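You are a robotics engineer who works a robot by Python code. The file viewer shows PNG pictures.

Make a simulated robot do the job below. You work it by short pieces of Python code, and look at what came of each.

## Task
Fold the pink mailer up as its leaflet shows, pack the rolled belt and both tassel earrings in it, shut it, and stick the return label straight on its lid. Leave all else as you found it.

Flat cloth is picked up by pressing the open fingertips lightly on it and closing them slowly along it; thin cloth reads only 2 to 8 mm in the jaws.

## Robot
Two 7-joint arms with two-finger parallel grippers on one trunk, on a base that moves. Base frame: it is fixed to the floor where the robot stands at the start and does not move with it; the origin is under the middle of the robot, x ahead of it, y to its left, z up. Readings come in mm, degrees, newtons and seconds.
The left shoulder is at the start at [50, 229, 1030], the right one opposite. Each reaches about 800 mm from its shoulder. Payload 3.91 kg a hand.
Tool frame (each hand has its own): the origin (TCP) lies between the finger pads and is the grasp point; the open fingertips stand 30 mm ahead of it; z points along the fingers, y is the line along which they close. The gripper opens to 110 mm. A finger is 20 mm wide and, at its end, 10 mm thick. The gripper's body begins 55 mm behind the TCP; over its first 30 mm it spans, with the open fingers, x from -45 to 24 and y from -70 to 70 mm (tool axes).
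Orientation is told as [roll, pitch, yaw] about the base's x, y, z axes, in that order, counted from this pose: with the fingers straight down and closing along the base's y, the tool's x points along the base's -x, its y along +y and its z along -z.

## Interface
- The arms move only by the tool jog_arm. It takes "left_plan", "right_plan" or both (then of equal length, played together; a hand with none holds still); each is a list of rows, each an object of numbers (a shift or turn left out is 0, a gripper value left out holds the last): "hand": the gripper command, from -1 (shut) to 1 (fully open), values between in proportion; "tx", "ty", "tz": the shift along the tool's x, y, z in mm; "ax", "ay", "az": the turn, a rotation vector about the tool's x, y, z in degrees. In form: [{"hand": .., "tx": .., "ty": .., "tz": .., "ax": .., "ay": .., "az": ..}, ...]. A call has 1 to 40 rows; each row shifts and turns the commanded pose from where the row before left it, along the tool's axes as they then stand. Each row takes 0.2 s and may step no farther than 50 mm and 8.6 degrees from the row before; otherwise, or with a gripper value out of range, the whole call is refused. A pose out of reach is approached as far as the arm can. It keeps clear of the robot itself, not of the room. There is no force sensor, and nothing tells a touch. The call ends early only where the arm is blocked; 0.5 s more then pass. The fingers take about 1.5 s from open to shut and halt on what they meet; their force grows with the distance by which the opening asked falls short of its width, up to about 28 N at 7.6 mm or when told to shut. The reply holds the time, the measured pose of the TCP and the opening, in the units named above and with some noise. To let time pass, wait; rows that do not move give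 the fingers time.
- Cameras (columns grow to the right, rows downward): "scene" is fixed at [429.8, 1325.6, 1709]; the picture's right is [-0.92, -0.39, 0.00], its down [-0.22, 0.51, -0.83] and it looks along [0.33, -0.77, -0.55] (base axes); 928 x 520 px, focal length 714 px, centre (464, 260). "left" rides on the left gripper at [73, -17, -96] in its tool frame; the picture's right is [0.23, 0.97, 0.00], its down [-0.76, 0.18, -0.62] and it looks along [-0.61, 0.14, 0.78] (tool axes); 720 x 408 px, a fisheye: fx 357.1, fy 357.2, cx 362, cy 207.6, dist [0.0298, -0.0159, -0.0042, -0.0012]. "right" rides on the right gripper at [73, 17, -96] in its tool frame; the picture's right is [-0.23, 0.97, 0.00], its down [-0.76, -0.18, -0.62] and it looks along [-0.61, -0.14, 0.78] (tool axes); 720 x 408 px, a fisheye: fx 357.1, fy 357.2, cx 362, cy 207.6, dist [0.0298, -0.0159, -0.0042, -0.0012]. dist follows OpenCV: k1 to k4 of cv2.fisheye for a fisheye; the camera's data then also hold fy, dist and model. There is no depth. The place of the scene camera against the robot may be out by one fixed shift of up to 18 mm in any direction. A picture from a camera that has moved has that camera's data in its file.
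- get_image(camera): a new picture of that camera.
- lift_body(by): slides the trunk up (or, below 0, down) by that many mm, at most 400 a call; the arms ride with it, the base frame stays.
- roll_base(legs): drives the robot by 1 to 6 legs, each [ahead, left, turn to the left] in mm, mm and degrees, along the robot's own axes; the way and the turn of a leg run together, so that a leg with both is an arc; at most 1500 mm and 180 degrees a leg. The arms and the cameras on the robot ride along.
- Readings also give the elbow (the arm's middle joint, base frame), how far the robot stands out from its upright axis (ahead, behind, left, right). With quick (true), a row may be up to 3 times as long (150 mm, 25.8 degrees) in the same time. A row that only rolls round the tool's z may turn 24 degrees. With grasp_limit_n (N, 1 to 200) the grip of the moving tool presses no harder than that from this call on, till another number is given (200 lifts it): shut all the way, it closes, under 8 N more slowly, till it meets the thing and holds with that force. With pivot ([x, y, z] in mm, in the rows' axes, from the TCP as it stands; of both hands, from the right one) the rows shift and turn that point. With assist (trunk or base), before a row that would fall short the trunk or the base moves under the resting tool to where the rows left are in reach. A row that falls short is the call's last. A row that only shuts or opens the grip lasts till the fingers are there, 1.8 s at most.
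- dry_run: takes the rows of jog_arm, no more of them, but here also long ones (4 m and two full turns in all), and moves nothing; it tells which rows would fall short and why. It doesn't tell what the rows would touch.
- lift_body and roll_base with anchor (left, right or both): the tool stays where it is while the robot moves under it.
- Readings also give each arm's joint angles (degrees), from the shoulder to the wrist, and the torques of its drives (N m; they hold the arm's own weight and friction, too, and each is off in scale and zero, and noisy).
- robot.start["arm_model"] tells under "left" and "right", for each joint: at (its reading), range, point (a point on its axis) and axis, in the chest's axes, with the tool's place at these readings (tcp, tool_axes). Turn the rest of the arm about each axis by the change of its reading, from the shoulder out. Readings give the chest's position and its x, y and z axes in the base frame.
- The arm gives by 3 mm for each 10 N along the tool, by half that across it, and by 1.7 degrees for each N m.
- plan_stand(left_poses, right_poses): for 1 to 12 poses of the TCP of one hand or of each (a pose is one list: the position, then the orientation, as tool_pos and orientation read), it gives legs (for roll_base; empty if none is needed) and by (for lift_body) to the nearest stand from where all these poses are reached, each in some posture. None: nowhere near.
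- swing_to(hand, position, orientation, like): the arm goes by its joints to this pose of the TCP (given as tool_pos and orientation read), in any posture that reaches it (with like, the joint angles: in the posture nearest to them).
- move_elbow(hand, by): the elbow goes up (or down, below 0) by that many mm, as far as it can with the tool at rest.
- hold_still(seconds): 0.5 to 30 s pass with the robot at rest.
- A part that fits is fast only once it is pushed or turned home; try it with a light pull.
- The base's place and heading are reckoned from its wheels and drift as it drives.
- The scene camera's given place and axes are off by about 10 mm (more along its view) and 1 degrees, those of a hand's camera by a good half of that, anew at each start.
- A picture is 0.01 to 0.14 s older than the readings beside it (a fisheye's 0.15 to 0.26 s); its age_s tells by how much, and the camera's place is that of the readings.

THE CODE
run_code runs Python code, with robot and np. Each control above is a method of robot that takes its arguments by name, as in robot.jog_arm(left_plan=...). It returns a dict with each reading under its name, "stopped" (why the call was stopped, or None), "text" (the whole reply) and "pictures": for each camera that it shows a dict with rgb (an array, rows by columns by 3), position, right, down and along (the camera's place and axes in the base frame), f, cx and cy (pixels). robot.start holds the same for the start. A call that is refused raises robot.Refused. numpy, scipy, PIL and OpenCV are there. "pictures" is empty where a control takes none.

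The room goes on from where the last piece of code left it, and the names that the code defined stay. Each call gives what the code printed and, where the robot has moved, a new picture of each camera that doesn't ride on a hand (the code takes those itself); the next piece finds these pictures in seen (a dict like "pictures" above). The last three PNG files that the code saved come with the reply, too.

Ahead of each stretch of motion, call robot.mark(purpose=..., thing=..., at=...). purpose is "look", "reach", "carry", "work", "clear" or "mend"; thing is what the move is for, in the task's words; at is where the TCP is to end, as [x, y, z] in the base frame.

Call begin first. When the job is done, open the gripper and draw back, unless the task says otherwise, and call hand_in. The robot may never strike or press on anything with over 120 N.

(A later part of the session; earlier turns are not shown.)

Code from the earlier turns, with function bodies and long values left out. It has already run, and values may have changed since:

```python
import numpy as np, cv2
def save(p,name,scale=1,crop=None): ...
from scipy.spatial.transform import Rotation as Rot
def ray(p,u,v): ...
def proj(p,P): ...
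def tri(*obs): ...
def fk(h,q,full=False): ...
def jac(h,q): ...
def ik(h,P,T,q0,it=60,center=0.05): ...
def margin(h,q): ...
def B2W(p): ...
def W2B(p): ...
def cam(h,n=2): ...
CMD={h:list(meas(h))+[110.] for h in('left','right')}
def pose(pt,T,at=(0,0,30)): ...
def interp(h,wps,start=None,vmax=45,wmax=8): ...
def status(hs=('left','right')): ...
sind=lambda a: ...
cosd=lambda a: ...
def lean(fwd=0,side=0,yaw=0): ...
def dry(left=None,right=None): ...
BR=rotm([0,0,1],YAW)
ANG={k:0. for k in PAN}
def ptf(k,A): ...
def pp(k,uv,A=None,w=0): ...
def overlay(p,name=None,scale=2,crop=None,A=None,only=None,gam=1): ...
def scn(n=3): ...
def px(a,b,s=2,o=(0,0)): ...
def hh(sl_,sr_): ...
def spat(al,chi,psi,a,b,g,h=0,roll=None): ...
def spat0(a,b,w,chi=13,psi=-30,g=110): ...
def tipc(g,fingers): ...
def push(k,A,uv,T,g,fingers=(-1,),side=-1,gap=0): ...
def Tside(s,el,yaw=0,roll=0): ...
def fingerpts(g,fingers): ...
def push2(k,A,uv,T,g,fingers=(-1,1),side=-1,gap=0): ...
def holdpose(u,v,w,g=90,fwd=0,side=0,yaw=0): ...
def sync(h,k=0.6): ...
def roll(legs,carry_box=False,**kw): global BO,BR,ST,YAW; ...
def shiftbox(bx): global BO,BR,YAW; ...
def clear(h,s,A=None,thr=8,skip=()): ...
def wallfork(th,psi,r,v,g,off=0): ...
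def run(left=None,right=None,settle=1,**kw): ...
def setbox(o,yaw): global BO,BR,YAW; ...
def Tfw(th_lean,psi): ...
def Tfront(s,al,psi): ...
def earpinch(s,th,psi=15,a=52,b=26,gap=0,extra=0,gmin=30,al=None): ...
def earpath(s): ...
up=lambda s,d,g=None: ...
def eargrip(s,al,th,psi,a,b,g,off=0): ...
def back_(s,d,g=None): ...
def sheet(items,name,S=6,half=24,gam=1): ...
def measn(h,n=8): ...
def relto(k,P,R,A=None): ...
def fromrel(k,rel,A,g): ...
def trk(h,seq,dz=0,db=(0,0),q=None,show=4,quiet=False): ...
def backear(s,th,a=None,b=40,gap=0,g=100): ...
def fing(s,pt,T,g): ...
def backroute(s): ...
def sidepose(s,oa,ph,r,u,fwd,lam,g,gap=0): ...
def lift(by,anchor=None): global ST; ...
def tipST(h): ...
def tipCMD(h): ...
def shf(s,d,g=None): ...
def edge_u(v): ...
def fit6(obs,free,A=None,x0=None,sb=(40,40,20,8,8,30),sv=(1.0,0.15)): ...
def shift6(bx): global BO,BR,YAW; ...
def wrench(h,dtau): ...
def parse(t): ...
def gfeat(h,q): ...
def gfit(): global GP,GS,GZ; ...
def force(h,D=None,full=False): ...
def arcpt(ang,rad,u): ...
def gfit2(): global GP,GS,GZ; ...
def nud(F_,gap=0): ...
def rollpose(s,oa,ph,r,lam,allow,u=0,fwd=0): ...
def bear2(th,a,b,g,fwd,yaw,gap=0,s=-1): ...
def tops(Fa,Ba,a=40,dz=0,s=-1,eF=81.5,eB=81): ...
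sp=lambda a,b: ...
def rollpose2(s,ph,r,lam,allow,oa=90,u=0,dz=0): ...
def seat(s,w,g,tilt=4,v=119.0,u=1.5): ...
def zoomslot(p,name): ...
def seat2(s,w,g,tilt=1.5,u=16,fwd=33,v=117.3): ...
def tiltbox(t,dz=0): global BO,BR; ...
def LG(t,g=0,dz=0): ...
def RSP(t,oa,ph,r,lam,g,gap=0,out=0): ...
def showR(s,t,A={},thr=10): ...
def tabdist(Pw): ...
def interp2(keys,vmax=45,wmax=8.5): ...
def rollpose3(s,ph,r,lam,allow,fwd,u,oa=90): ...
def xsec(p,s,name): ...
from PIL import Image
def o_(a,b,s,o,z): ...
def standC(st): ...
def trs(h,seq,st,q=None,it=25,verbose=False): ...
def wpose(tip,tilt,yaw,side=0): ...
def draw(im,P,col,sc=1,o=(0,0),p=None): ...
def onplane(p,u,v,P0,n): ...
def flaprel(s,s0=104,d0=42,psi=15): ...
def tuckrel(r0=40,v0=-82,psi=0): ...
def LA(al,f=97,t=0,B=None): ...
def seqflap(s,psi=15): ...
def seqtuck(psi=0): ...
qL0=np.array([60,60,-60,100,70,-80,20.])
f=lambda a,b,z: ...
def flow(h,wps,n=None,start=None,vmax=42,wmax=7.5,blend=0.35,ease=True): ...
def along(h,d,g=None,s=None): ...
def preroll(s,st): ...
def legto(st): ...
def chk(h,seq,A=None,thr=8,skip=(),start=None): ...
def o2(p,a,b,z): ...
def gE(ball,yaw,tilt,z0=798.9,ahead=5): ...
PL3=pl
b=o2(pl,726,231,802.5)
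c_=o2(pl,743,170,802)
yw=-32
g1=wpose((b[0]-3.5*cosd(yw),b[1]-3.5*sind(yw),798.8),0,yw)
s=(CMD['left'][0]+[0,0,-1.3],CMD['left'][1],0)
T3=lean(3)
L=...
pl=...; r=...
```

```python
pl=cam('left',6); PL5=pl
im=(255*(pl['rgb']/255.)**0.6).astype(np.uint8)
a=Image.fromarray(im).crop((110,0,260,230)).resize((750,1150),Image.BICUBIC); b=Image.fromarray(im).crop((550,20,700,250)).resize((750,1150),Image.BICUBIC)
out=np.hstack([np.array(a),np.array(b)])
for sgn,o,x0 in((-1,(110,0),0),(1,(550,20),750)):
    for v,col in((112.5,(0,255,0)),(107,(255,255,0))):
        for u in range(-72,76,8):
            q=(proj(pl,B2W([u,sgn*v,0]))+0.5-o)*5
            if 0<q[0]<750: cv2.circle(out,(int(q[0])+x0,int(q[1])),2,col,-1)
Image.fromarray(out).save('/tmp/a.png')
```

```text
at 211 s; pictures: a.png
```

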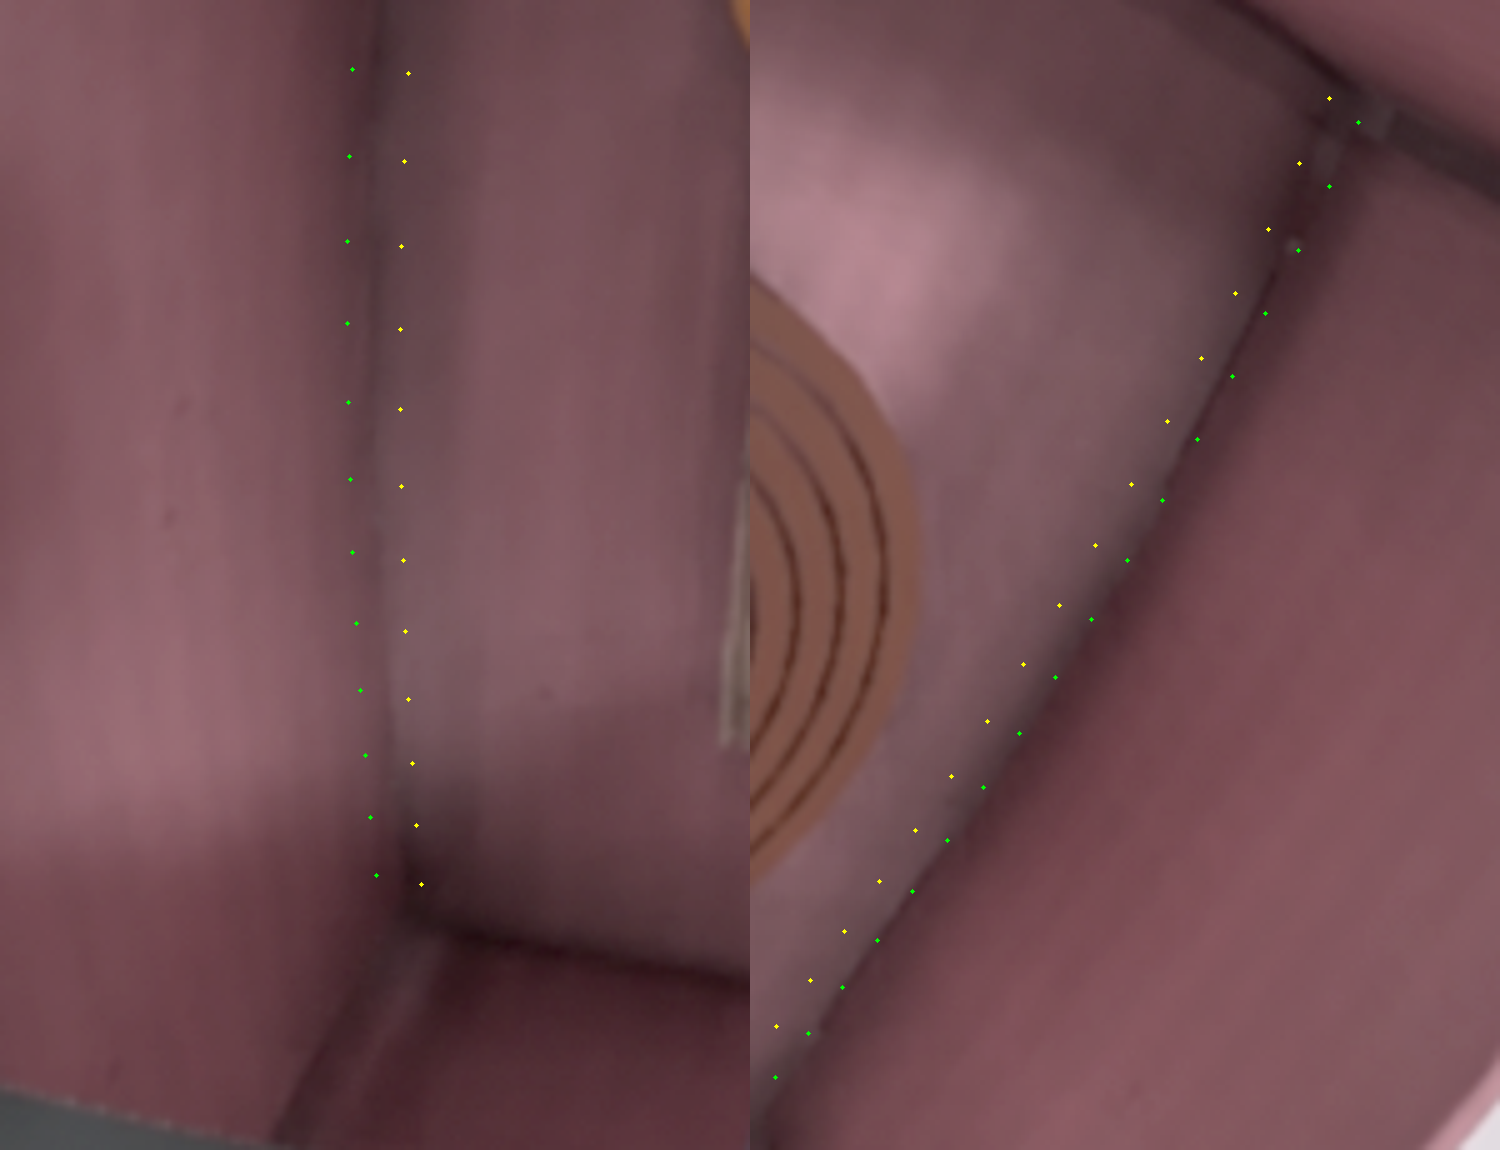

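```python
shiftbox([0.5,1,0])
L=interp('left',[(*pose((21,-31.5,3.0),T3),0,2)])
r=run(L,None,settle=1,quiet=True); status(['left']); print(force('left'))
robot.mark(purpose='clear',thing='tassel earring',at=[float(x) for x in pose((0,40,150),T3)[0]])
r=run([(*L[-1][:2],24)],None,settle=0,quiet=True,grasp_limit_n=200); print(r['left_gripper_width'])
L=flow('left',[(*pose((19,-31,95),T3),24),(*pose((8,30,160),lean(3,0,-10)),24)])
r=run(L,None,settle=2,quiet=True); status(['left'])
pl=cam('left'); overlay(pl,'/tmp/l.png',gam=0.8); S1=scn(); save(S1,'/tmp/a.png',6,(565,90,745,290))
```

```text
box [ 585.6 -225.2  800.4] -15.2
TEXT: ["left joints allow a turn about the tool's z of: [250.0, -130.0]"]
left tip [ 18.9 -32.3   2.8] dev [-2.  -0.8 -0.2] rot [-0.   0.1  0.1] open 14.9 q [  67.   -0. -109.   80.   66.  -68.   76.] tq [9.84, -1.26, 5.77, 2.44, 0.06, 0.03, 0.11]
(array([-0.5,  1.3,  0.9]), array([-0.3, -0.2,  0.1]))
TEXT: ["left joints allow a turn about the tool's z of: [250.0, -130.0]"]
23.7
TEXT: ["left joints allow a turn about the tool's z of: [240.0, -120.0]"]
left tip [ 10.4  31.6 160.7] dev [2.4 1.5 0.7] rot [0.2 0.  0. ] open 23.7 q [ 84.  15. -99. 105.  79. -81.  69.] tq [10.66, 0.03, 6.31, 0.93, 0.2, -0.14, 0.04]
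at 215 s; pictures: scene, l.png, a.png
```

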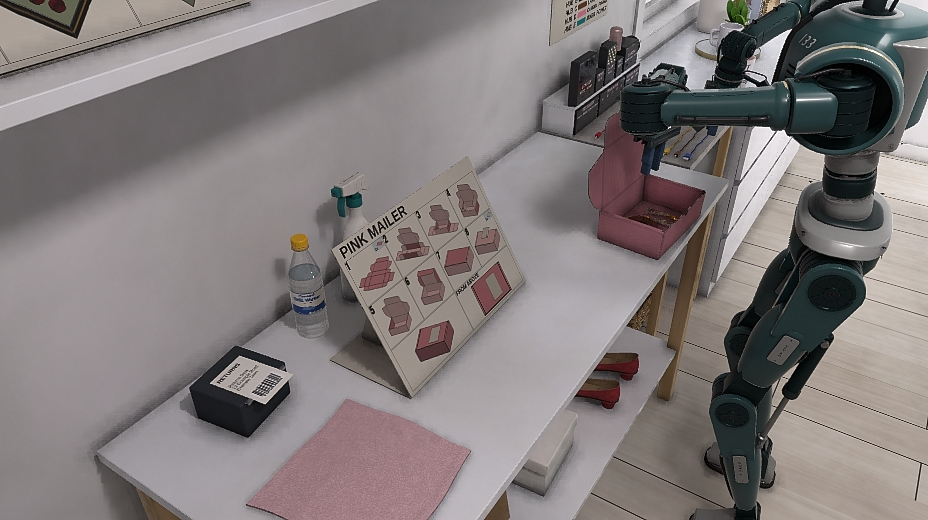

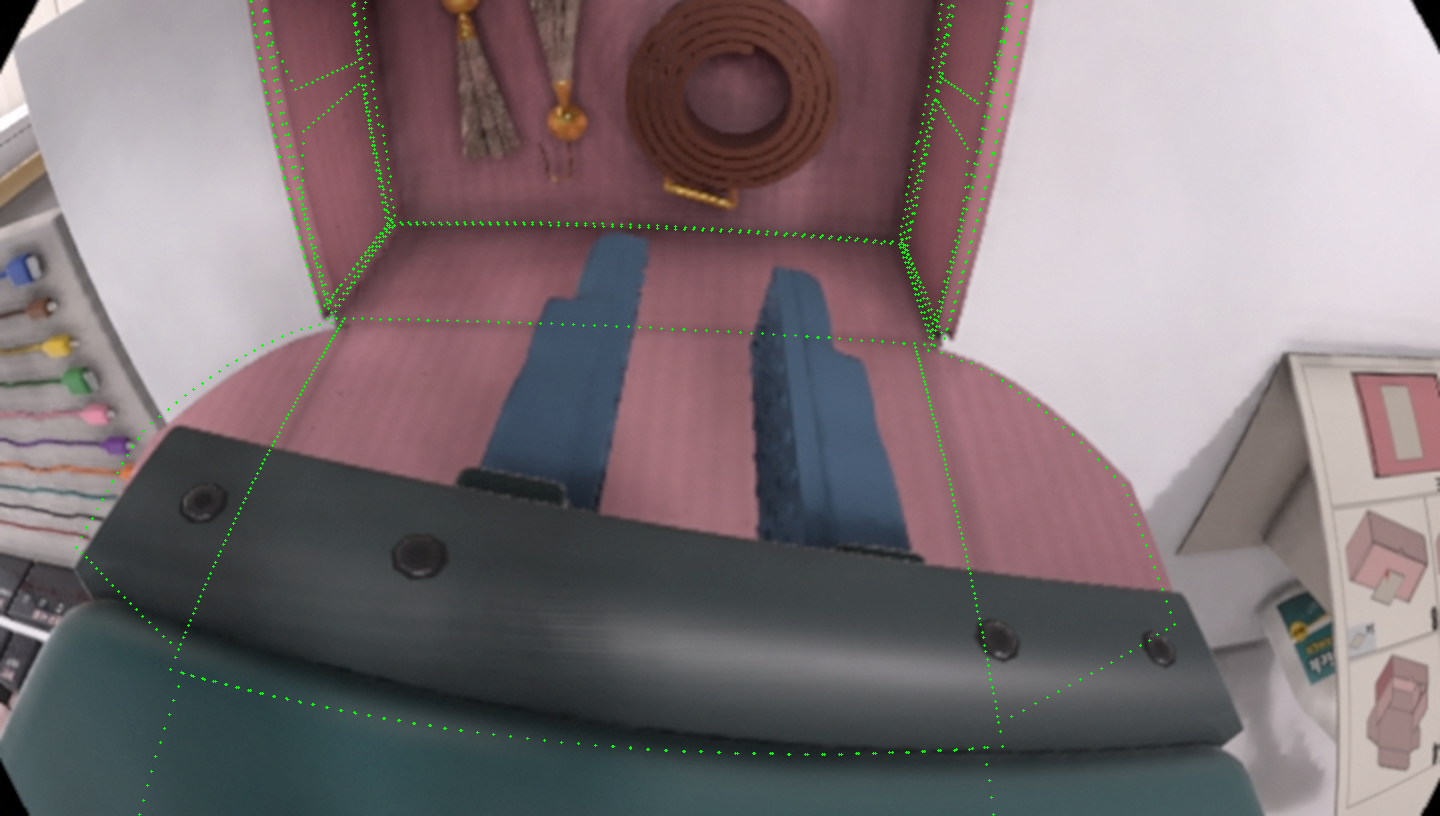

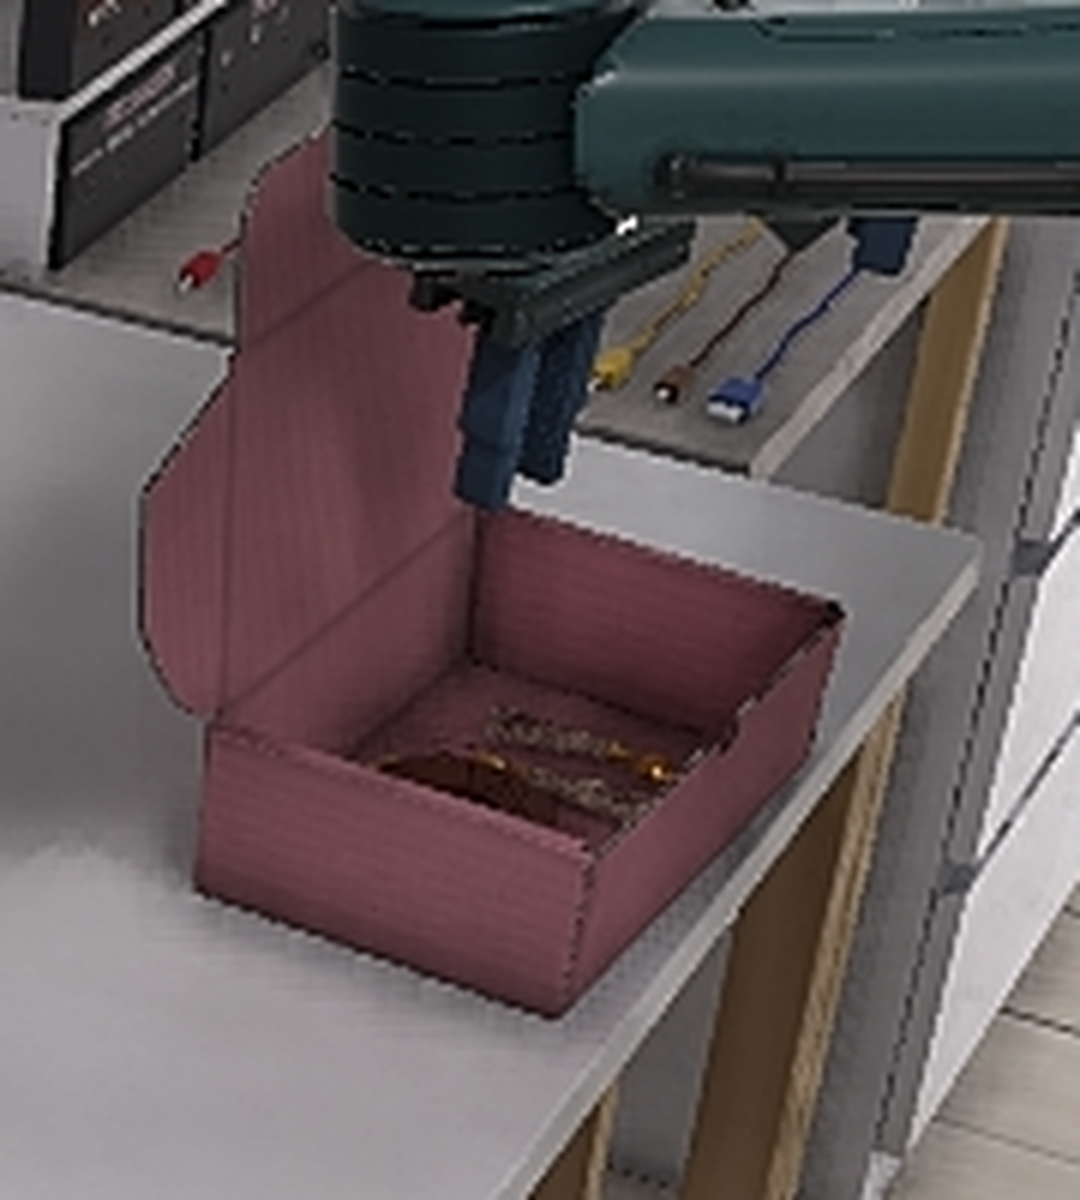

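```python
def presspose(al,s=75,v=0,dep=0,T=None,B=None,g=0):
    "left fingertips' near edge on the lid's outer face"
    A={**ANG,**LA(al,B=B)}; pt=pp('lid',(149+s,v),A,-2.0+dep)
    return (*pose(pt,lean(5) if T is None else T,at=(10,0,30)),g)
def seqtuck(psi=0,r0=39,v0=-86):
    r=tuckrel(r0,v0,psi)
    return [fromrel('tuck',r,LA(33,90,t),0) for t in np.linspace(0,101,12)]+[fromrel('tuck',r,LA(a,90,t),0) for a,t in ((29,101),(25,101),(22,96.5))]
res=[]
for ub in (-440,-470,-500,-530):
  for vb in (-60,-20,20):
    for hd in (-8,-15,-22):
        c=B2W([ub,vb,0]); st=(c[0],c[1],hd,1270)
        eL,mL,QL=trs('left',seqflap(1),st,qL0,it=12); eR,mR,QR=trs('right',seqflap(-1),st,qL0,it=12)
        eT,mT,QT=trs('right',seqtuck(),st,QR[-1],it=12); eP,mP,QP=trs('left',[presspose(a) for a in (33,15,0)],st,QL[-1],it=12)
        res.append((min(mL,mR,mT,mP) if max(eL,eR,eT,eP)<1 else -1,ub,vb,hd,mL,mR,mT,mP,QT[0].round(),QT[-1].round()))
for x in sorted(res,key=lambda x:-x[0])[:14]: print(x)
```

```text
(11, -440, -60, -8, 19, 15, 11, 27, array([  78.,   50., -136.,  103., -135.,  -51.,  133.]), array([  59.,   44., -123.,   84., -144.,  -56.,   30.]))
(10, -470, -60, -8, 23, 19, 10, 28, array([  79.,   47., -137.,   97., -135.,  -54.,  137.]), array([  60.,   41., -124.,   78., -144.,  -59.,   34.]))
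(10, -500, -60, -8, 22, 22, 10, 28, array([  80.,   44., -137.,   91., -134.,  -57.,  141.]), array([  62.,   38., -124.,   71., -143.,  -63.,   38.]))
(9, -440, -20, -8, 22, 16, 9, 27, array([  79.,   55., -138.,  102., -142.,  -55.,  137.]), array([  58.,   49., -123.,   83., -149.,  -61.,   33.]))
(9, -440, 20, -8, 22, 12, 9, 22, array([  79.,   61., -138.,  100., -148.,  -59.,  142.]), array([  57.,   53., -122.,   80., -153.,  -65.,   35.]))
(9, -470, -20, -8, 23, 20, 9, 26, array([  80.,   52., -138.,   96., -140.,  -58.,  141.]), array([  60.,   46., -123.,   77., -148.,  -63.,   36.]))
(8, -470, 20, -8, 23, 16, 8, 18, array([  80.,   57., -139.,   94., -146.,  -62.,  145.]), array([  59.,   49., -122.,   74., -151.,  -68.,   38.]))
(8, -500, -60, -15, 23, 23, 8, 28, array([  82.,   33., -139.,   85., -132.,  -60.,  144.]), array([  64.,   28., -128.,   64., -143.,  -65.,   42.]))
(8, -500, -20, -8, 23, 22, 8, 21, array([  81.,   49., -139.,   90., -139.,  -61.,  144.]), array([  61.,   42., -124.,   70., -147.,  -67.,   40.]))
(8, -500, 20, -8, 24, 21, 8, 14, array([  81.,   53., -139.,   88., -144.,  -65.,  147.]), array([  60.,   46., -123.,   67., -150.,  -71.,   42.]))
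(8, -530, -60, -15, 22, 23, 8, 29, array([  82.,   30., -139.,   78., -132.,  -63.,  149.]), array([  63.,   24., -128.,   55., -143.,  -69.,   46.]))
(7, -440, -60, -15, 14, 18, 7, 27, array([  81.,   39., -140.,   98., -132.,  -54.,  135.]), array([  63.,   34., -128.,   78., -143.,  -58.,   33.]))
(7, -470, -60, -15, 19, 22, 7, 28, array([  82.,   36., -140.,   92., -132.,  -57.,  140.]), array([  64.,   31., -128.,   72., -143.,  -61.,   37.]))
(7, -530, -20, -15, 23, 23, 7, 28, array([  82.,   34., -140.,   77., -136.,  -67.,  150.]), array([  63.,   28., -128.,   53., -145.,  -73.,   48.]))
at 215 s; pictures: none, as the robot has not moved
```

```python
def selfmotion(h,s,st,q0,step=6):
    c,C=standC(st); P,T=C.T@(s[0]-c),C.T@s[1]; q,e=ik(h,P,T,q0,80); out=[]
    for sg in(-1,1):
        qq=q.copy(); nprev=None; L_=[]
        for i in range(60):
            J=jac(h,qq)[0]; n=np.linalg.svd(J)[2][-1]
            n=n*sg*np.sign(n[2]) if nprev is None else n*np.sign(n@nprev); nprev=n
            qq,e=ik(h,P,T,qq+n*step,12,center=0)
            if e>1 or margin(h,qq)<1: break
            L_.append(qq.copy())
        out=L_[::-1]+[q] if sg<0 else out+L_
    for qq in out[::4]+[out[-1]]:
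        el=c+C@fk(h,qq,True)[2][3]; print('   ',qq.round(),'elbow',W2B(el).round())
c=B2W([-470,-60,0]); st=(c[0],c[1],-8,1270); print(st)
T_=seqtuck()
for nm,s in(('flapend',seqflap(-1)[-1]),('tuck0',T_[0]),('tuckend',T_[-1])):
    print(nm,'A'); selfmotion('right',s,st,np.array([79,47,-137,97,-135,-54,100.]) if nm!='flapend' else np.array([40,30,-90,110,20,-70,90.]))
    if nm!='flapend': print(nm,'B'); selfmotion('right',s,st,np.array([60,47,-100,97,40,54,-80.]))
```

```text
(np.float64(116.28469286734048), np.float64(-159.88292986871545), -8, 1270)
flapend A
    [  76.    3. -146.  108.    8. -108.  157.] elbow [ -96. -248.  380.]
    [  69.   12. -136.  108.   -5. -108.  144.] elbow [-108. -297.  345.]
    [  59.   20. -124.  108.  -17. -106.  131.] elbow [-132. -338.  308.]
    [  48.   25. -111.  108.  -28. -101.  120.] elbow [-168. -368.  273.]
    [ 36.  28. -97. 108. -37. -95. 110.] elbow [-211. -386.  240.]
    [ 24.  28. -83. 108. -45. -87. 102.] elbow [-261. -393.  211.]
    [ 11.  25. -69. 108. -53. -78.  94.] elbow [-316. -386.  187.]
    [ -1.  19. -55. 108. -59. -68.  86.] elbow [-373. -365.  171.]
    [-11.  10. -42. 108. -65. -56.  79.] elbow [-430. -328.  165.]
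    [-19.  -1. -31. 108. -71. -42.  72.] elbow [-478. -277.  171.]
    [-25. -14. -21. 108. -75. -28.  64.] elbow [-513. -215.  191.]
    [-28. -20. -16. 108. -76. -21.  60.] elbow [-522. -183.  205.]
tuck0 A
    [  84.   44. -144.   97. -129.  -58.  133.] elbow [-138. -456.  428.]
    [  75.   50. -130.   97. -141.  -51.  141.] elbow [-164. -481.  402.]
    [  65.   54. -115.   97. -153.  -47.  150.] elbow [-189. -497.  378.]
    [  56.   56. -104.   97. -162.  -45.  156.] elbow [-206. -504.  360.]
tuck0 B
    [  84.   43. -145.   97.   52.   58.  -47.] elbow [-137. -454.  429.]
    [  75.   50. -130.   97.   40.   52.  -39.] elbow [-163. -480.  403.]
    [  65.   54. -116.   97.   28.   47.  -31.] elbow [-187. -497.  379.]
    [  54.   56. -101.   97.   16.   45.  -22.] elbow [-210. -505.  355.]
    [ 43.  56. -86.  97.   4.  44. -13.] elbow [-232. -509.  333.]
    [ 32.  55. -71.  97.  -9.  44.  -4.] elbow [-254. -508.  309.]
    [ 22.  52. -57.  97. -21.  46.   6.] elbow [-276. -502.  284.]
    [ 13.  47. -43.  97. -34.  49.  15.] elbow [-301. -488.  257.]
    [  6.  40. -29.  97. -48.  56.  24.] elbow [-327. -464.  227.]
    [  1.  30. -17.  97. -61.  64.  32.] elbow [-351. -427.  198.]
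    [ -2.  18.  -5.  97. -73.  76.  37.] elbow [-369. -375.  174.]
    [ -2.   6.   6.  97. -84.  88.  39.] elbow [-377. -314.  161.]
    [  1.  -6.  18.  97. -95. 101.  39.] elbow [-372. -250.  161.]
    [   6.  -17.   30.   97. -106.  113.   37.] elbow [-355. -193.  174.]
    [   6.  -17.   30.   97. -106.  113.   37.] elbow [-355. -193.  174.]
tuckend A
    [  70.   34. -144.   78. -126.  -67.   25.] elbow [-130. -411.  365.]
    [  63.   40. -129.   78. -140.  -61.   32.] elbow [-155. -439.  345.]
    [  54.   44. -113.   78. -153.  -57.   39.] elbow [-180. -456.  325.]
    [  47.   45. -102.   78. -163.  -55.   45.] elbow [-199. -464.  309.]
tuckend B
    [  70.   34. -142.   78.   53.   67. -154.] elbow [-132. -414.  363.]
    [  62.   40. -127.   78.   39.   60. -148.] elbow [-157. -440.  344.]
    [  54.   44. -112.   78.   26.   56. -140.] elbow [-182. -457.  323.]
    [  44.   46.  -97.   78.   13.   54. -132.] elbow [-207. -467.  302.]
    [  35.   45.  -81.   78.   -1.   53. -124.] elbow [-233. -470.  281.]
    [  26.   44.  -66.   78.  -14.   54. -115.] elbow [-258. -466.  259.]
    [  17.   40.  -52.   78.  -28.   57. -106.] elbow [-284. -455.  236.]
    [ 10.  34. -37.  78. -42.  62. -99.] elbow [-310. -435.  213.]
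    [  5.  26. -23.  78. -56.  69. -92.] elbow [-333. -405.  191.]
    [  2.  17.  -9.  78. -70.  78. -87.] elbow [-351. -363.  173.]
    [  2.   7.   4.  78. -83.  88. -85.] elbow [-359. -314.  162.]
    [  3.  -4.  17.  78. -96.  99. -85.] elbow [-356. -262.  162.]
    [   8.  -13.   31.   78. -110.  109.  -87.] elbow [-342. -214.  170.]
    [  10.  -17.   38.   78. -116.  114.  -89.] elbow [-332. -194.  177.]
at 215 s; pictures: none, as the robot has not moved
```

```python
hovF={h:along(h,-42,34,s=fromrel(k,flaprel(s),LA(94.5,0),34)) for h,k,s in(('left','fL',1),('right','fR',-1))}
robot.mark(purpose='reach',thing="side flaps of the mailer's lid",at=[float(x) for x in hovF['left'][0]])
r=roll([legto((120,-150,-10))]); print(r['time_s'],r['chest position'])
sync('left',1); sync('right',1)
def midR(a,b,t): return a@Rot.from_rotvec(Rot.from_matrix(a.T@b).as_rotvec()*t).as_matrix()
W={}
for h,s in(('left',1),('right',-1)):
    Rm=midR(CMD[h][1],hovF[h][1],0.75); W[h]=[(B2W([25,s*175,232])-Rm[:,2]*30,Rm,32),hovF[h]]
n=max(len(flow(h,W[h])) for h in W); L=flow('left',W['left'],n); R_=flow('right',W['right'],n); print(n)
chk('left',L,thr=18); chk('right',R_,thr=18); print(trk('left',L,quiet=True),trk('right',R_,quiet=True),min(hh(a,b) for a,b in zip(L,R_))); dry(L,R_)
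```

```text
None [ 225.4 -177.6   -2.3] [ 121.4 -149.7   -9.8]
left tip [-92.  -22.1 161.6] dev [ 0.6 -3.1  1.6] rot [ 0.   0.  -0.2] open 23.7 q [ 84.  16. -99. 106.  79. -81.  69.] tq [10.12, 0.5, 6.78, 1.39, 0.11, -0.06, 0.08]
right tip [-159.2 -292.1  169.2] dev [-2.4 -3.  -0.9] rot [-0.2 -0.1 -0.4] open 23.9 q [  81.   81. -101.  143.   68.  -76.   53.] tq [5.89, 0.95, 4.18, 1.43, -0.11, 0.03, -0.01]
216.1 [121.1, -147.0, 1262.8]
11
((0, 20), array([ 75. ,  25.1, -66.1,  59. ,  84.8, -95. , -63.2])) ((0, 3), array([ 73. ,  33.5, -67.5,  73.9,  86.8, -91.3, -46.8])) 151
every row is in reach
at 216 s; pictures: scene
```

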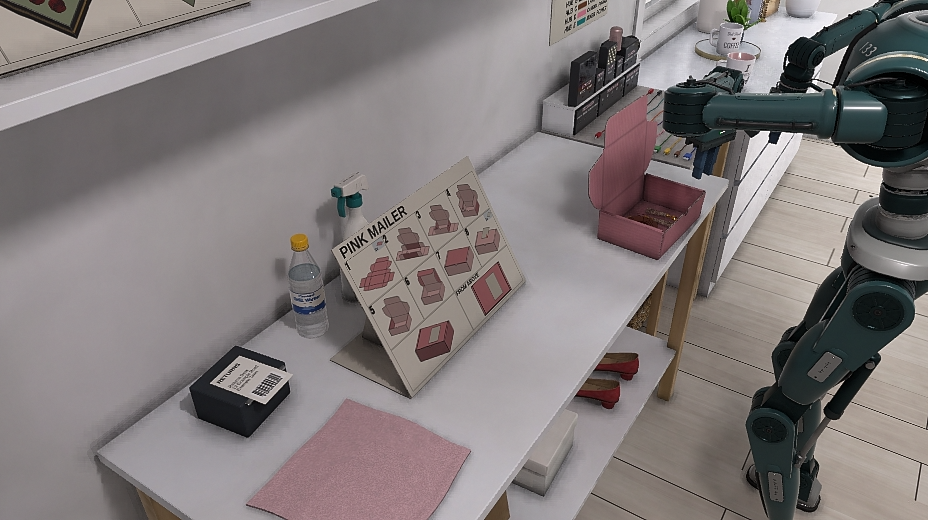

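```python
def lidpose(s_,v,d,al,T,g,B=None):
    "tips at lid coordinates (s, v, d: depth below the lid), tool axes T in the box frame"
    return (*pose(pp('lid',(149+s_,v),{**ANG,**LA(al,B=B)},d-0.8),T),g)
def Tof(s): return BR.T@s[1]
def toTuck(fe,al=33,B=None):
    g=fromrel('tuck',tuckrel(39,-86),LA(al,90,0,B),26); a=along('right',-36,14,s=fe); pre=along('right',-42,26,s=g)
    return [a,lidpose(160,-142,42,al,BR.T@midR(fe[1],g[1],0.25),18,B),lidpose(186,-148,10,al,BR.T@midR(fe[1],g[1],0.75),26,B),pre],g
def toPress(fe,al=33,B=None):
    h=presspose(al,dep=-14,B=B); a=along('left',-40,14,s=fe)
    return [a,lidpose(160,148,42,al,BR.T@midR(fe[1],h[1],0.1),8,B),lidpose(150,148,-25,al,BR.T@midR(fe[1],h[1],0.55),0,B),lidpose(95,50,-30,al,BR.T@midR(fe[1],h[1],0.95),0,B),h]
FL,FR=seqflap(1),seqflap(-1); wr,gT=toTuck(FR[-1]); wl=toPress(FL[-1]); TT=seqtuck()
for i in (0,3,6,10,14,18):
    A=LA(94,97*i/10) if i<=10 else LA(np.linspace(88,33,8)[i-11]); print(i,clear('left',(*FL[i][:2],2.4),A,12,('fL',)),'|',clear('right',(*FR[i][:2],2.4),A,12,('fR',)),hh(FL[i],FR[i]))
sR=flow('right',wr,start=(*FR[-1][:2],14)); chk('right',sR,LA(33,90),10,start=(*FR[-1][:2],14)); print(len(sR),min(hh(FL[-1],b) for b in sR))
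sL=flow('left',wl,start=(*FL[-1][:2],14)); chk('left',sL,LA(33,90),10,start=(*FL[-1][:2],14)); print(len(sL),min(hh(a,gT) for a in sL))
for s,(a,t) in zip(TT[::3]+TT[-4:],[(33,0),(33,27.5),(33,55),(33,82.6),(29,101),(33,101),(29,101),(25,101),(22,96.5)]): print(a,t,clear('right',(*s[:2],2.4),LA(a,90,t),8,('tuck',)),'|',clear('left',presspose(a),LA(a,90,t),20,('lid',)))
seqR=W['right']+FR[0:11:2]+FR[12::2]+wr+TT[::2]; seqL=W['left']+FL[0:11:2]+FL[12::2]+wl+[presspose(0)]
print(len(seqR),len(seqL)); dry(None,seqR); dry(seqL,None)
```

```text
0  |  256
3  |  222
6  |  143
10  |  57
14  |  57
18 f+/oL 12, f+/sL 9, f+/iL 9 | f-/oR 11, f-/sR 9, f-/iR 9 57
right -0.5 f-/fR -1
right 0 f-/fR 1
right 0.5 f-/fR 9
18 57
left -0.5 f+/fL -1
left 0 f+/fL 1
left 0.5 f-/fL 10
13 61
33 0  | 
33 27.5  | 
33 55  | 
33 82.6 f+/fR 8 | 
29 101 f+/fR 1 | 
33 101 f+/fR 1 | 
29 101 f+/fR 1 | 
25 101 f+/fR 1 | 
22 96.5 f-/oR 8, f-/sR 7, f-/iR 7, f+/eFR 6, f+/oR 3, f+/sR 2, f+/iR 3, f+/fR 2 | 
24 18
right hand would fall short: row 10, 11, 12, 13, 14, 15, 16, 17, 18, 19, 20 (row 10: the arm would meet the other arm; short by 26.0 mm and 11.0 degrees; another posture of the arm reaches the last pose; with assist the robot looks for a place from which the rows are in reach)
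every row is in reach
at 216 s; pictures: scene
```

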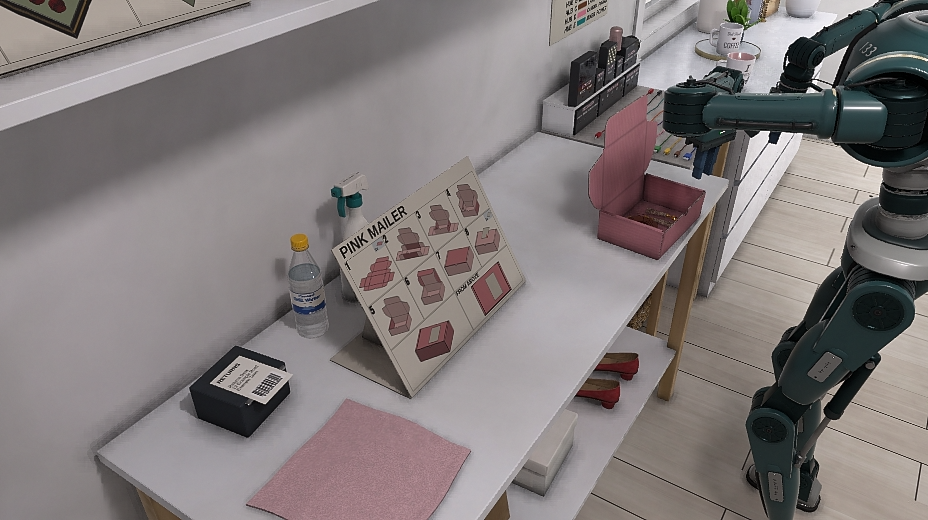

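```python
def both(*parts):
    L,R_=[],[]; cl,cr=tuple(CMD['left']),tuple(CMD['right'])
    for l,r in parts:
        n=max(len(l or []),len(r or [])); l=list(l or [cl]); r=list(r or [cr]); L+=l+[l[-1]]*(n-len(l)); R_+=r+[r[-1]]*(n-len(r)); cl,cr=L[-1],R_[-1]
    return L,R_
a_,b_=both((W['left'],W['right']),(FL[0:11:2]+FL[12::2],FR[0:11:2]+FR[12::2]),(None,wr+[gT]),(wl,None),(None,TT[1::2]),([presspose(22)],[TT[-1]]),([presspose(22),presspose(0)],[along('right',-60,s=TT[-1])]))
print(len(a_)); dry(a_,b_)
```

```text
32
every row is in reach
at 216 s; pictures: scene
```

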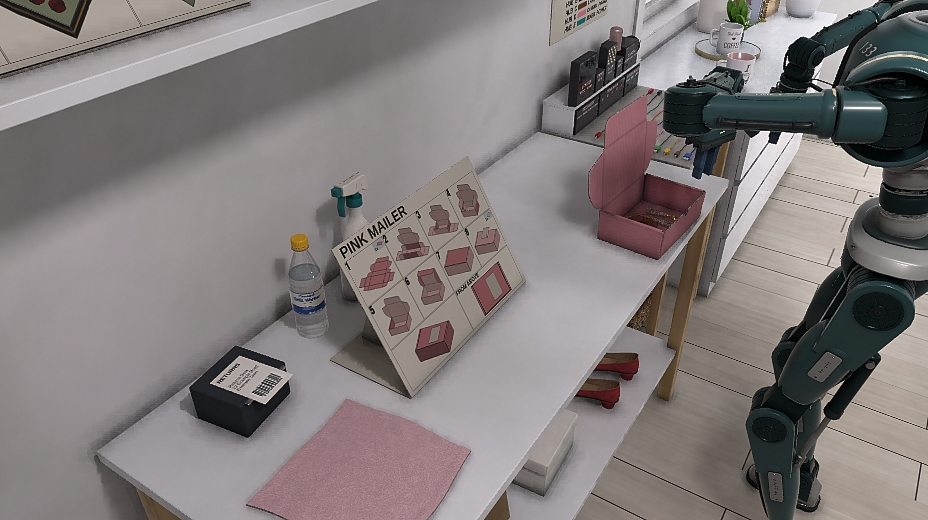

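```python
n=max(len(flow(h,W[h])) for h in W); L=flow('left',W['left'],n); R_=flow('right',W['right'],n)
r=run(L,R_,settle=2,quiet=True); status()
pl=cam('left',3); pr=cam('right',3); overlay(pl,'/tmp/l.png'); overlay(pr,'/tmp/r.png')
```

```text
TEXT: ["left joints allow a turn about the tool's z of: [100.0, -240.0]", "right joints allow a turn about the tool's z of: [220.0, -120.0]"]
left tip [ 91.7 162.9 214.9] dev [-0.9  0.7 -0.9] rot [ 0.   0.2 -0.2] open 32.9 q [ 86.  28. -89.  59. 103. -85. -64.] tq [14.53, 1.34, 5.81, 1.01, 0.35, 0.04, 0.09]
right tip [  91.9 -161.7  216.3] dev [-0.7  0.4  0.4] rot [0.2 0.2 0.2] open 33.0 q [ 86.  36. -90.  74. 102. -80. -48.] tq [15.23, 0.58, 5.88, 0.34, 0.14, 0.2, 0.04]
at 219 s; pictures: scene, l.png, r.png
```

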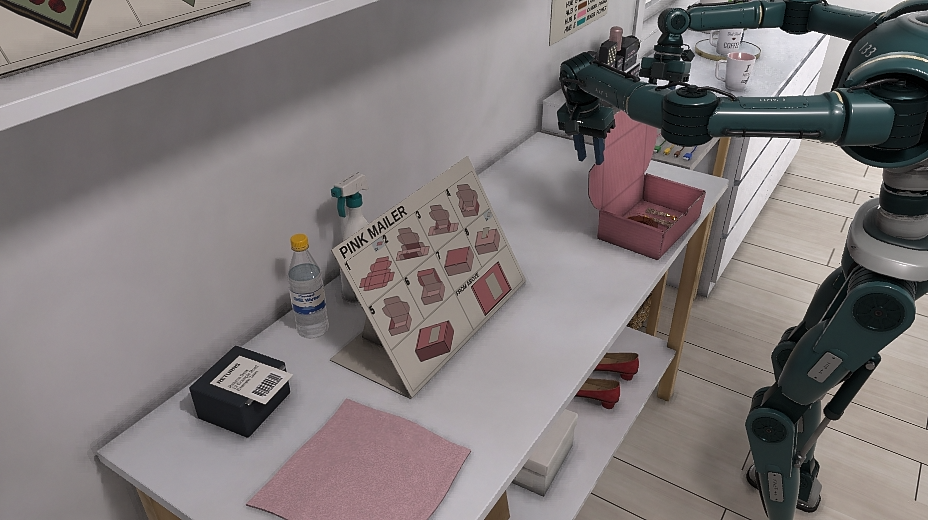

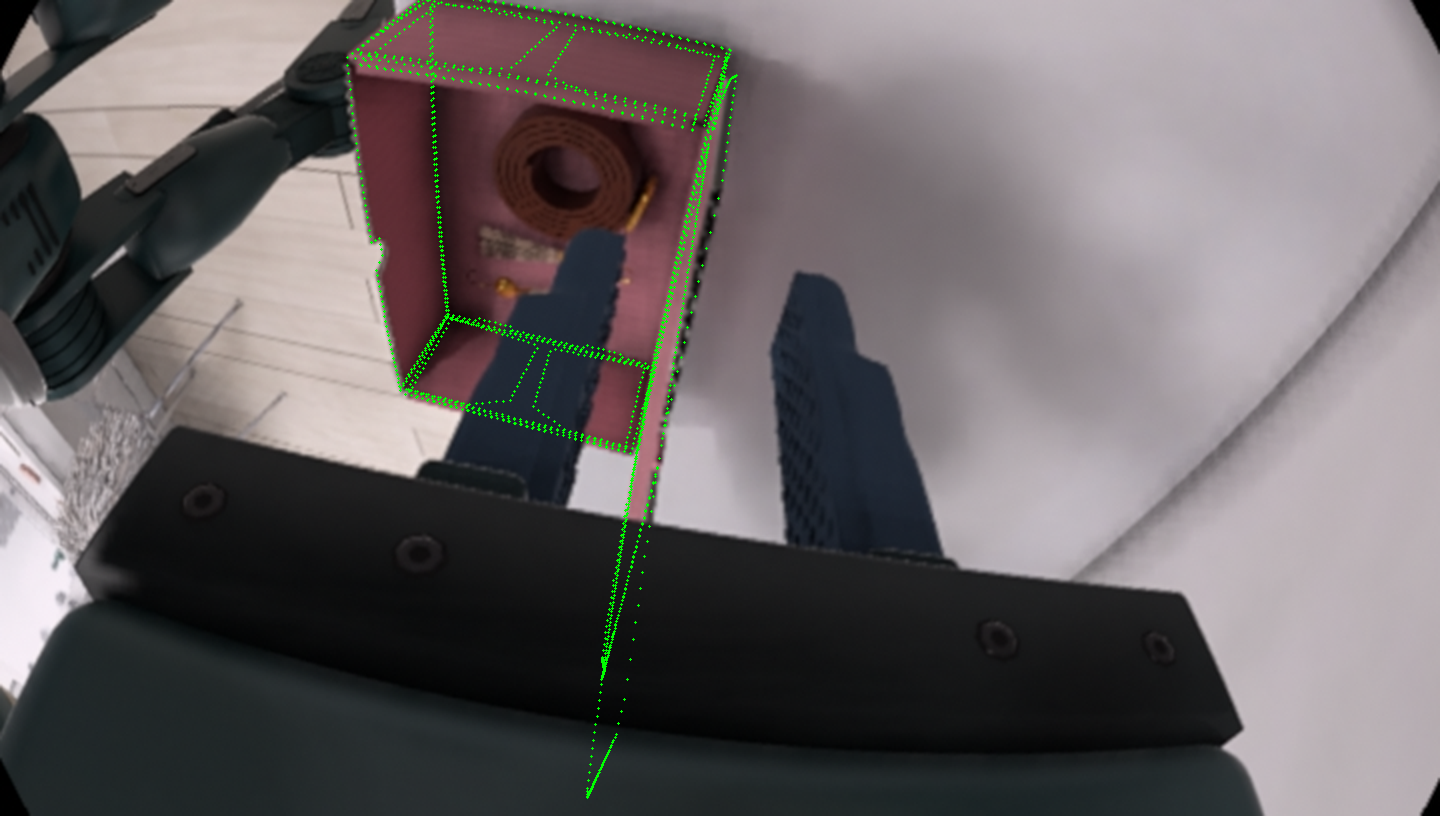

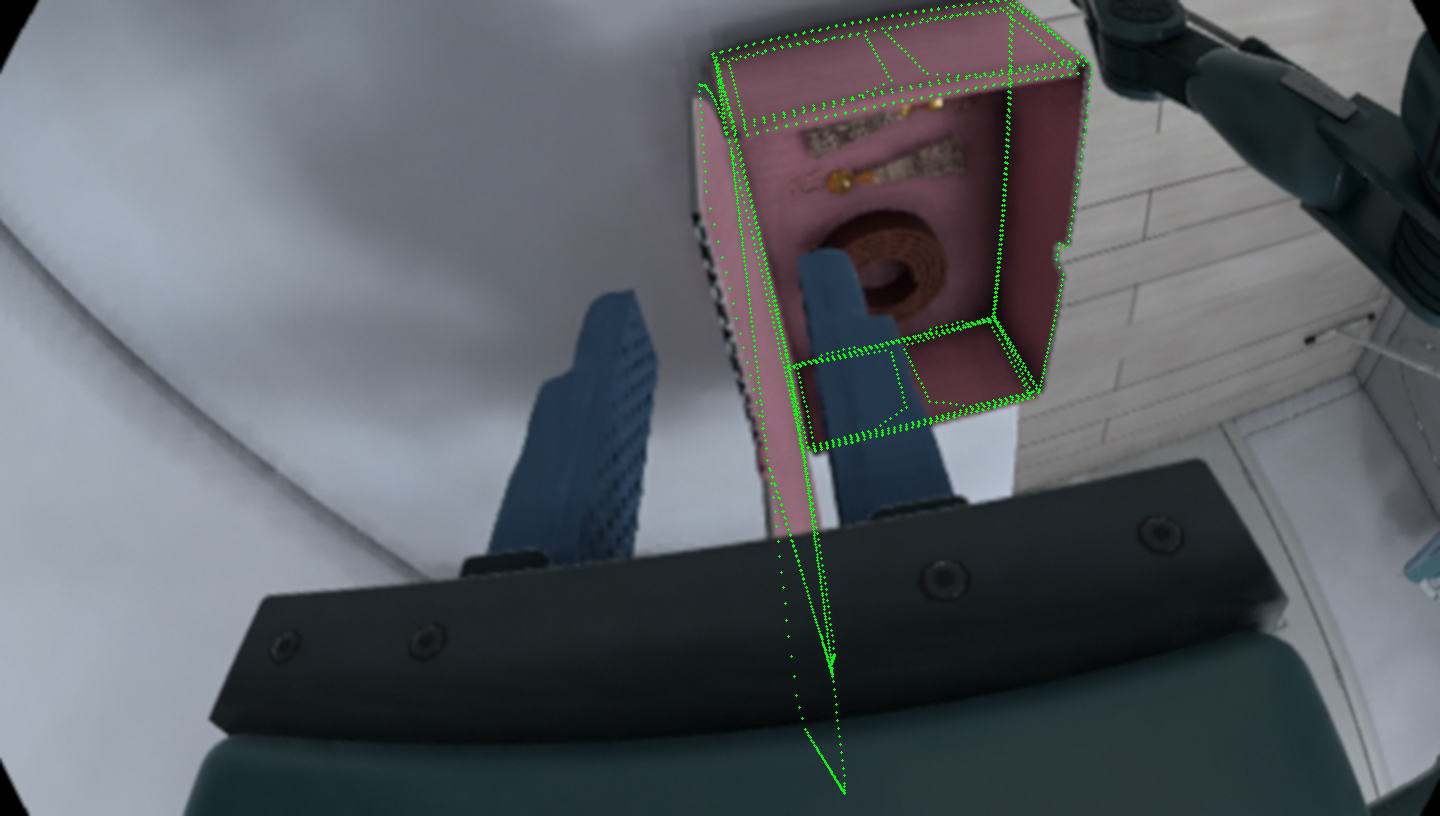

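```python
feat=[(pr,'fR',(267,-173.3,-0.8)),(pr,'fR',(214,-173.3,-0.8)),(pr,'fR',(292,-109.3,-0.8)),(pr,'F',(-149,-10,-0.8)),(pr,'F',(-149,10,-0.8)),(pr,'F',(-149,-117.3,-0.8)),(pr,'F',(-149,117.3,-0.8)),(pr,'oR',(77,-120.1,-2)),(pr,'oR',(77,-193.2,-2)),(pr,'iL',(73,199.6,-2)),
      (pl,'fL',(267,173.3,-0.8)),(pl,'fL',(214,173.3,-0.8)),(pl,'fL',(292,109.3,-0.8)),(pl,'F',(-149,10,-0.8)),(pl,'F',(-149,-10,-0.8)),(pl,'F',(-149,117.3,-0.8)),(pl,'F',(-149,-117.3,-0.8)),(pl,'oL',(77,120.1,-2)),(pl,'oL',(77,193.2,-2)),(pl,'iR',(73,-199.6,-2))]
def fpx(f,A=None): return proj(f[0],B2W(pp(f[1],f[2][:2],A,f[2][2])))
sheet([(f[0],fpx(f)) for f in feat],'/tmp/a.png',S=8,half=18,gam=0.7)
```

```text
at 219 s; pictures: a.png
```

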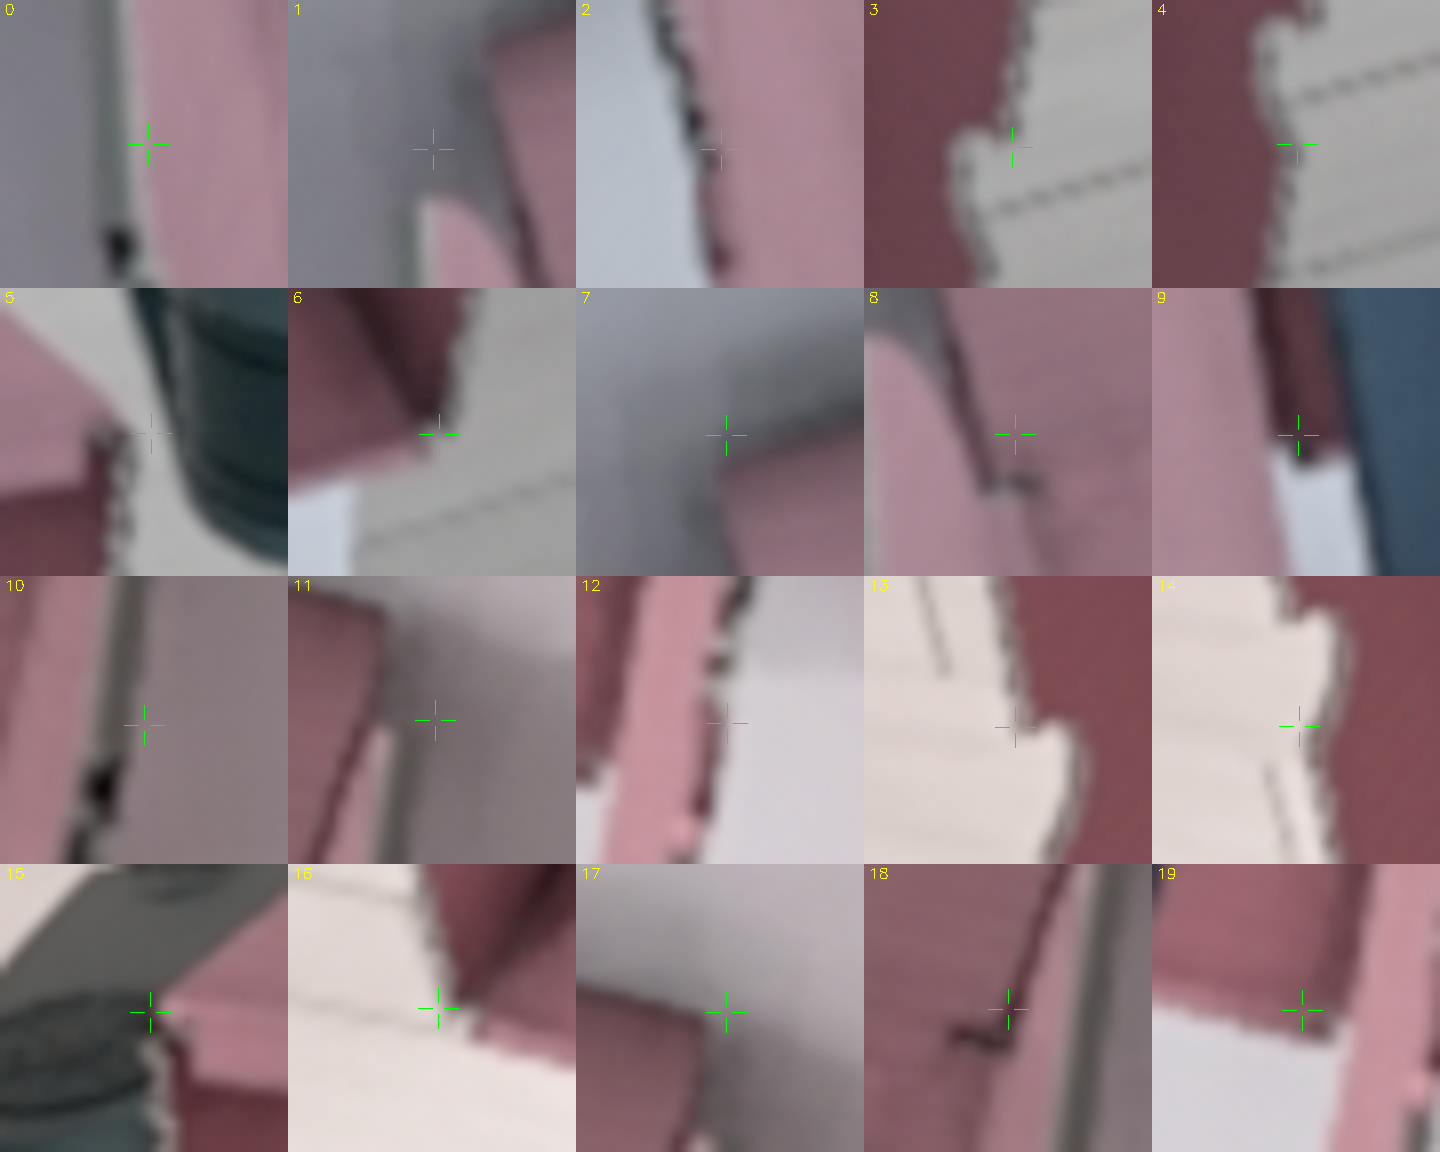

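```python
off={0:(-30,83),1:(-12,51),2:(-14,14),3:(-4,-15),5:(-29,7),6:(1,-9),7:(-10,30),8:(-30,46),10:(-37,37),11:(-37,13),12:(-12,5),13:(10,6),15:(10,8),16:(12,-5),17:(-21,6),18:(2,31)}
obs=[(feat[i][0],feat[i][1],feat[i][2],fpx(feat[i])+np.array(o)/8) for i,o in off.items()]
A1,bx=fit6(obs,['F','B','lid','fL','fR'],sb=(10,10,2,0.2,0.2,3),sv=(1.0,0.2))
A1b,bxb=fit6([o for o in obs if o[1] not in('fL','fR')],['F'],sb=(10,10,2,0.2,0.2,3),sv=(1.0,0.2))
for i in (0,1,10,11):
    f=feat[i]; q=fpx(f)+np.array(off[i])/8; Rk,tk=ptf(f[1],ANG); o,d=ray(f[0],*q); o=Rk.T@(W2B(o)-tk); d=Rk.T@BR.T@d
    print(i,'at s known',o+d*(f[2][0]-o[0])/d[0])
```

```text
{'F': (85.2, 0.9), 'B': (88.3, 1.3), 'lid': (-3.9, 1.8), 'fL': (0.1, 0.7), 'fR': (-0.5, 0.8)} 
box [ 1.4 -0.1  0.   0.1 -0.2  0.6] [1.4 2.1 1.3 0.2 0.3 0.2] 
res [[-0.0, -3.5], [-0.3, -0.3], [-0.0, 0.9], [-0.8, 1.9], [0.5, 0.1], [0.1, 0.4], [-1.0, 0.3], [1.3, -1.4], [0.3, -2.6], [-0.1, -0.1], [-0.1, 0.3], [-0.1, 0.2], [-0.7, 1.0], [0.0, 0.9], [3.1, 0.7], [-0.2, -2.2]]
{'F': (85.5, 1.0)} 
box [ 1.6  0.2 -0.8 -0.  -0.1  0.7] [1.3 1.6 1.6 0.2 0.2 0.3] 
res [[-0.8, 1.9], [0.6, -0.5], [0.1, 0.8], [-1.5, -0.5], [0.6, -2.2], [-0.1, 0.1], [-0.7, 0.3], [0.2, 1.4], [2.8, -0.4], [-0.2, -3.9]]
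0 at s known [ 267.  -168.    -3.8]
1 at s known [ 214.  -169.5   -2.6]
10 at s known [267.  170.3   0.6]
11 at s known [214.  171.7   1.4]
at 219 s; pictures: none, as the robot has not moved
```

```python
shiftbox([1.4,0,0.6]); ANG.update(B=87.8,lid=-3.1,F=85.3,fL=0,fR=0)
AL0=180-ANG['B']-ANG['lid']; print(AL0)
RELF={'left':flaprel(1,103,41),'right':flaprel(-1,103,41)}; KF={'left':'fL','right':'fR'}
DEV={'left':np.array([-0.7,0.5,-0.5]),'right':np.array([-0.6,0.3,0.2])}
def fp(h,al,f,g,B=None): return fromrel(KF[h],RELF[h],LA(al,f,0,B),g)
L=interp('left',[(*fp('left',AL0,0,20),3)]); R_=interp('right',[(*fp('right',AL0,0,20),3)])
r=run(L,R_,settle=2,quiet=True); status(); F0={h:force(h) for h in CMD}; print(F0)
pl=cam('left',3); pr=cam('right',3); 
a=overlay(pl,None,4,(260,20,460,280),only=['fL']); b=overlay(pr,None,4,(260,20,460,280),only=['fR']); Image.fromarray(np.hstack([a,b])).save('/tmp/a.png')
```

```text
box [ 586.9 -225.5  800.4] -14.6
95.3
TEXT: ["left joints allow a turn about the tool's z of: [100.0, -240.0]", "right joints allow a turn about the tool's z of: [220.0, -120.0]"]
left tip [ 88.4 151.7 172.8] dev [-0.2  1.4 -1.6] rot [-0.1  0.  -0. ] open 20.0 q [ 82.  26. -89.  58. 101. -82. -64.] tq [14.82, 1.29, 5.92, 1.32, 0.46, -0.08, 0.07]
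right tip [  88.3 -151.4  174. ] dev [-0.4 -1.  -0.4] rot [-0.1 -0.2  0.2] open 20.0 q [ 82.  33. -90.  72. 100. -77. -48.] tq [14.44, 0.87, 5.8, 0.63, 0.21, 0.18, 0.02]
{'left': (array([-1.2,  0.8,  3.5]), array([ 0.1, -0.2,  0.1])), 'right': (array([-1.1, -0.7,  0.1]), array([ 0.1, -0.3, -0.1]))}
at 220 s; pictures: scene, a.png
```

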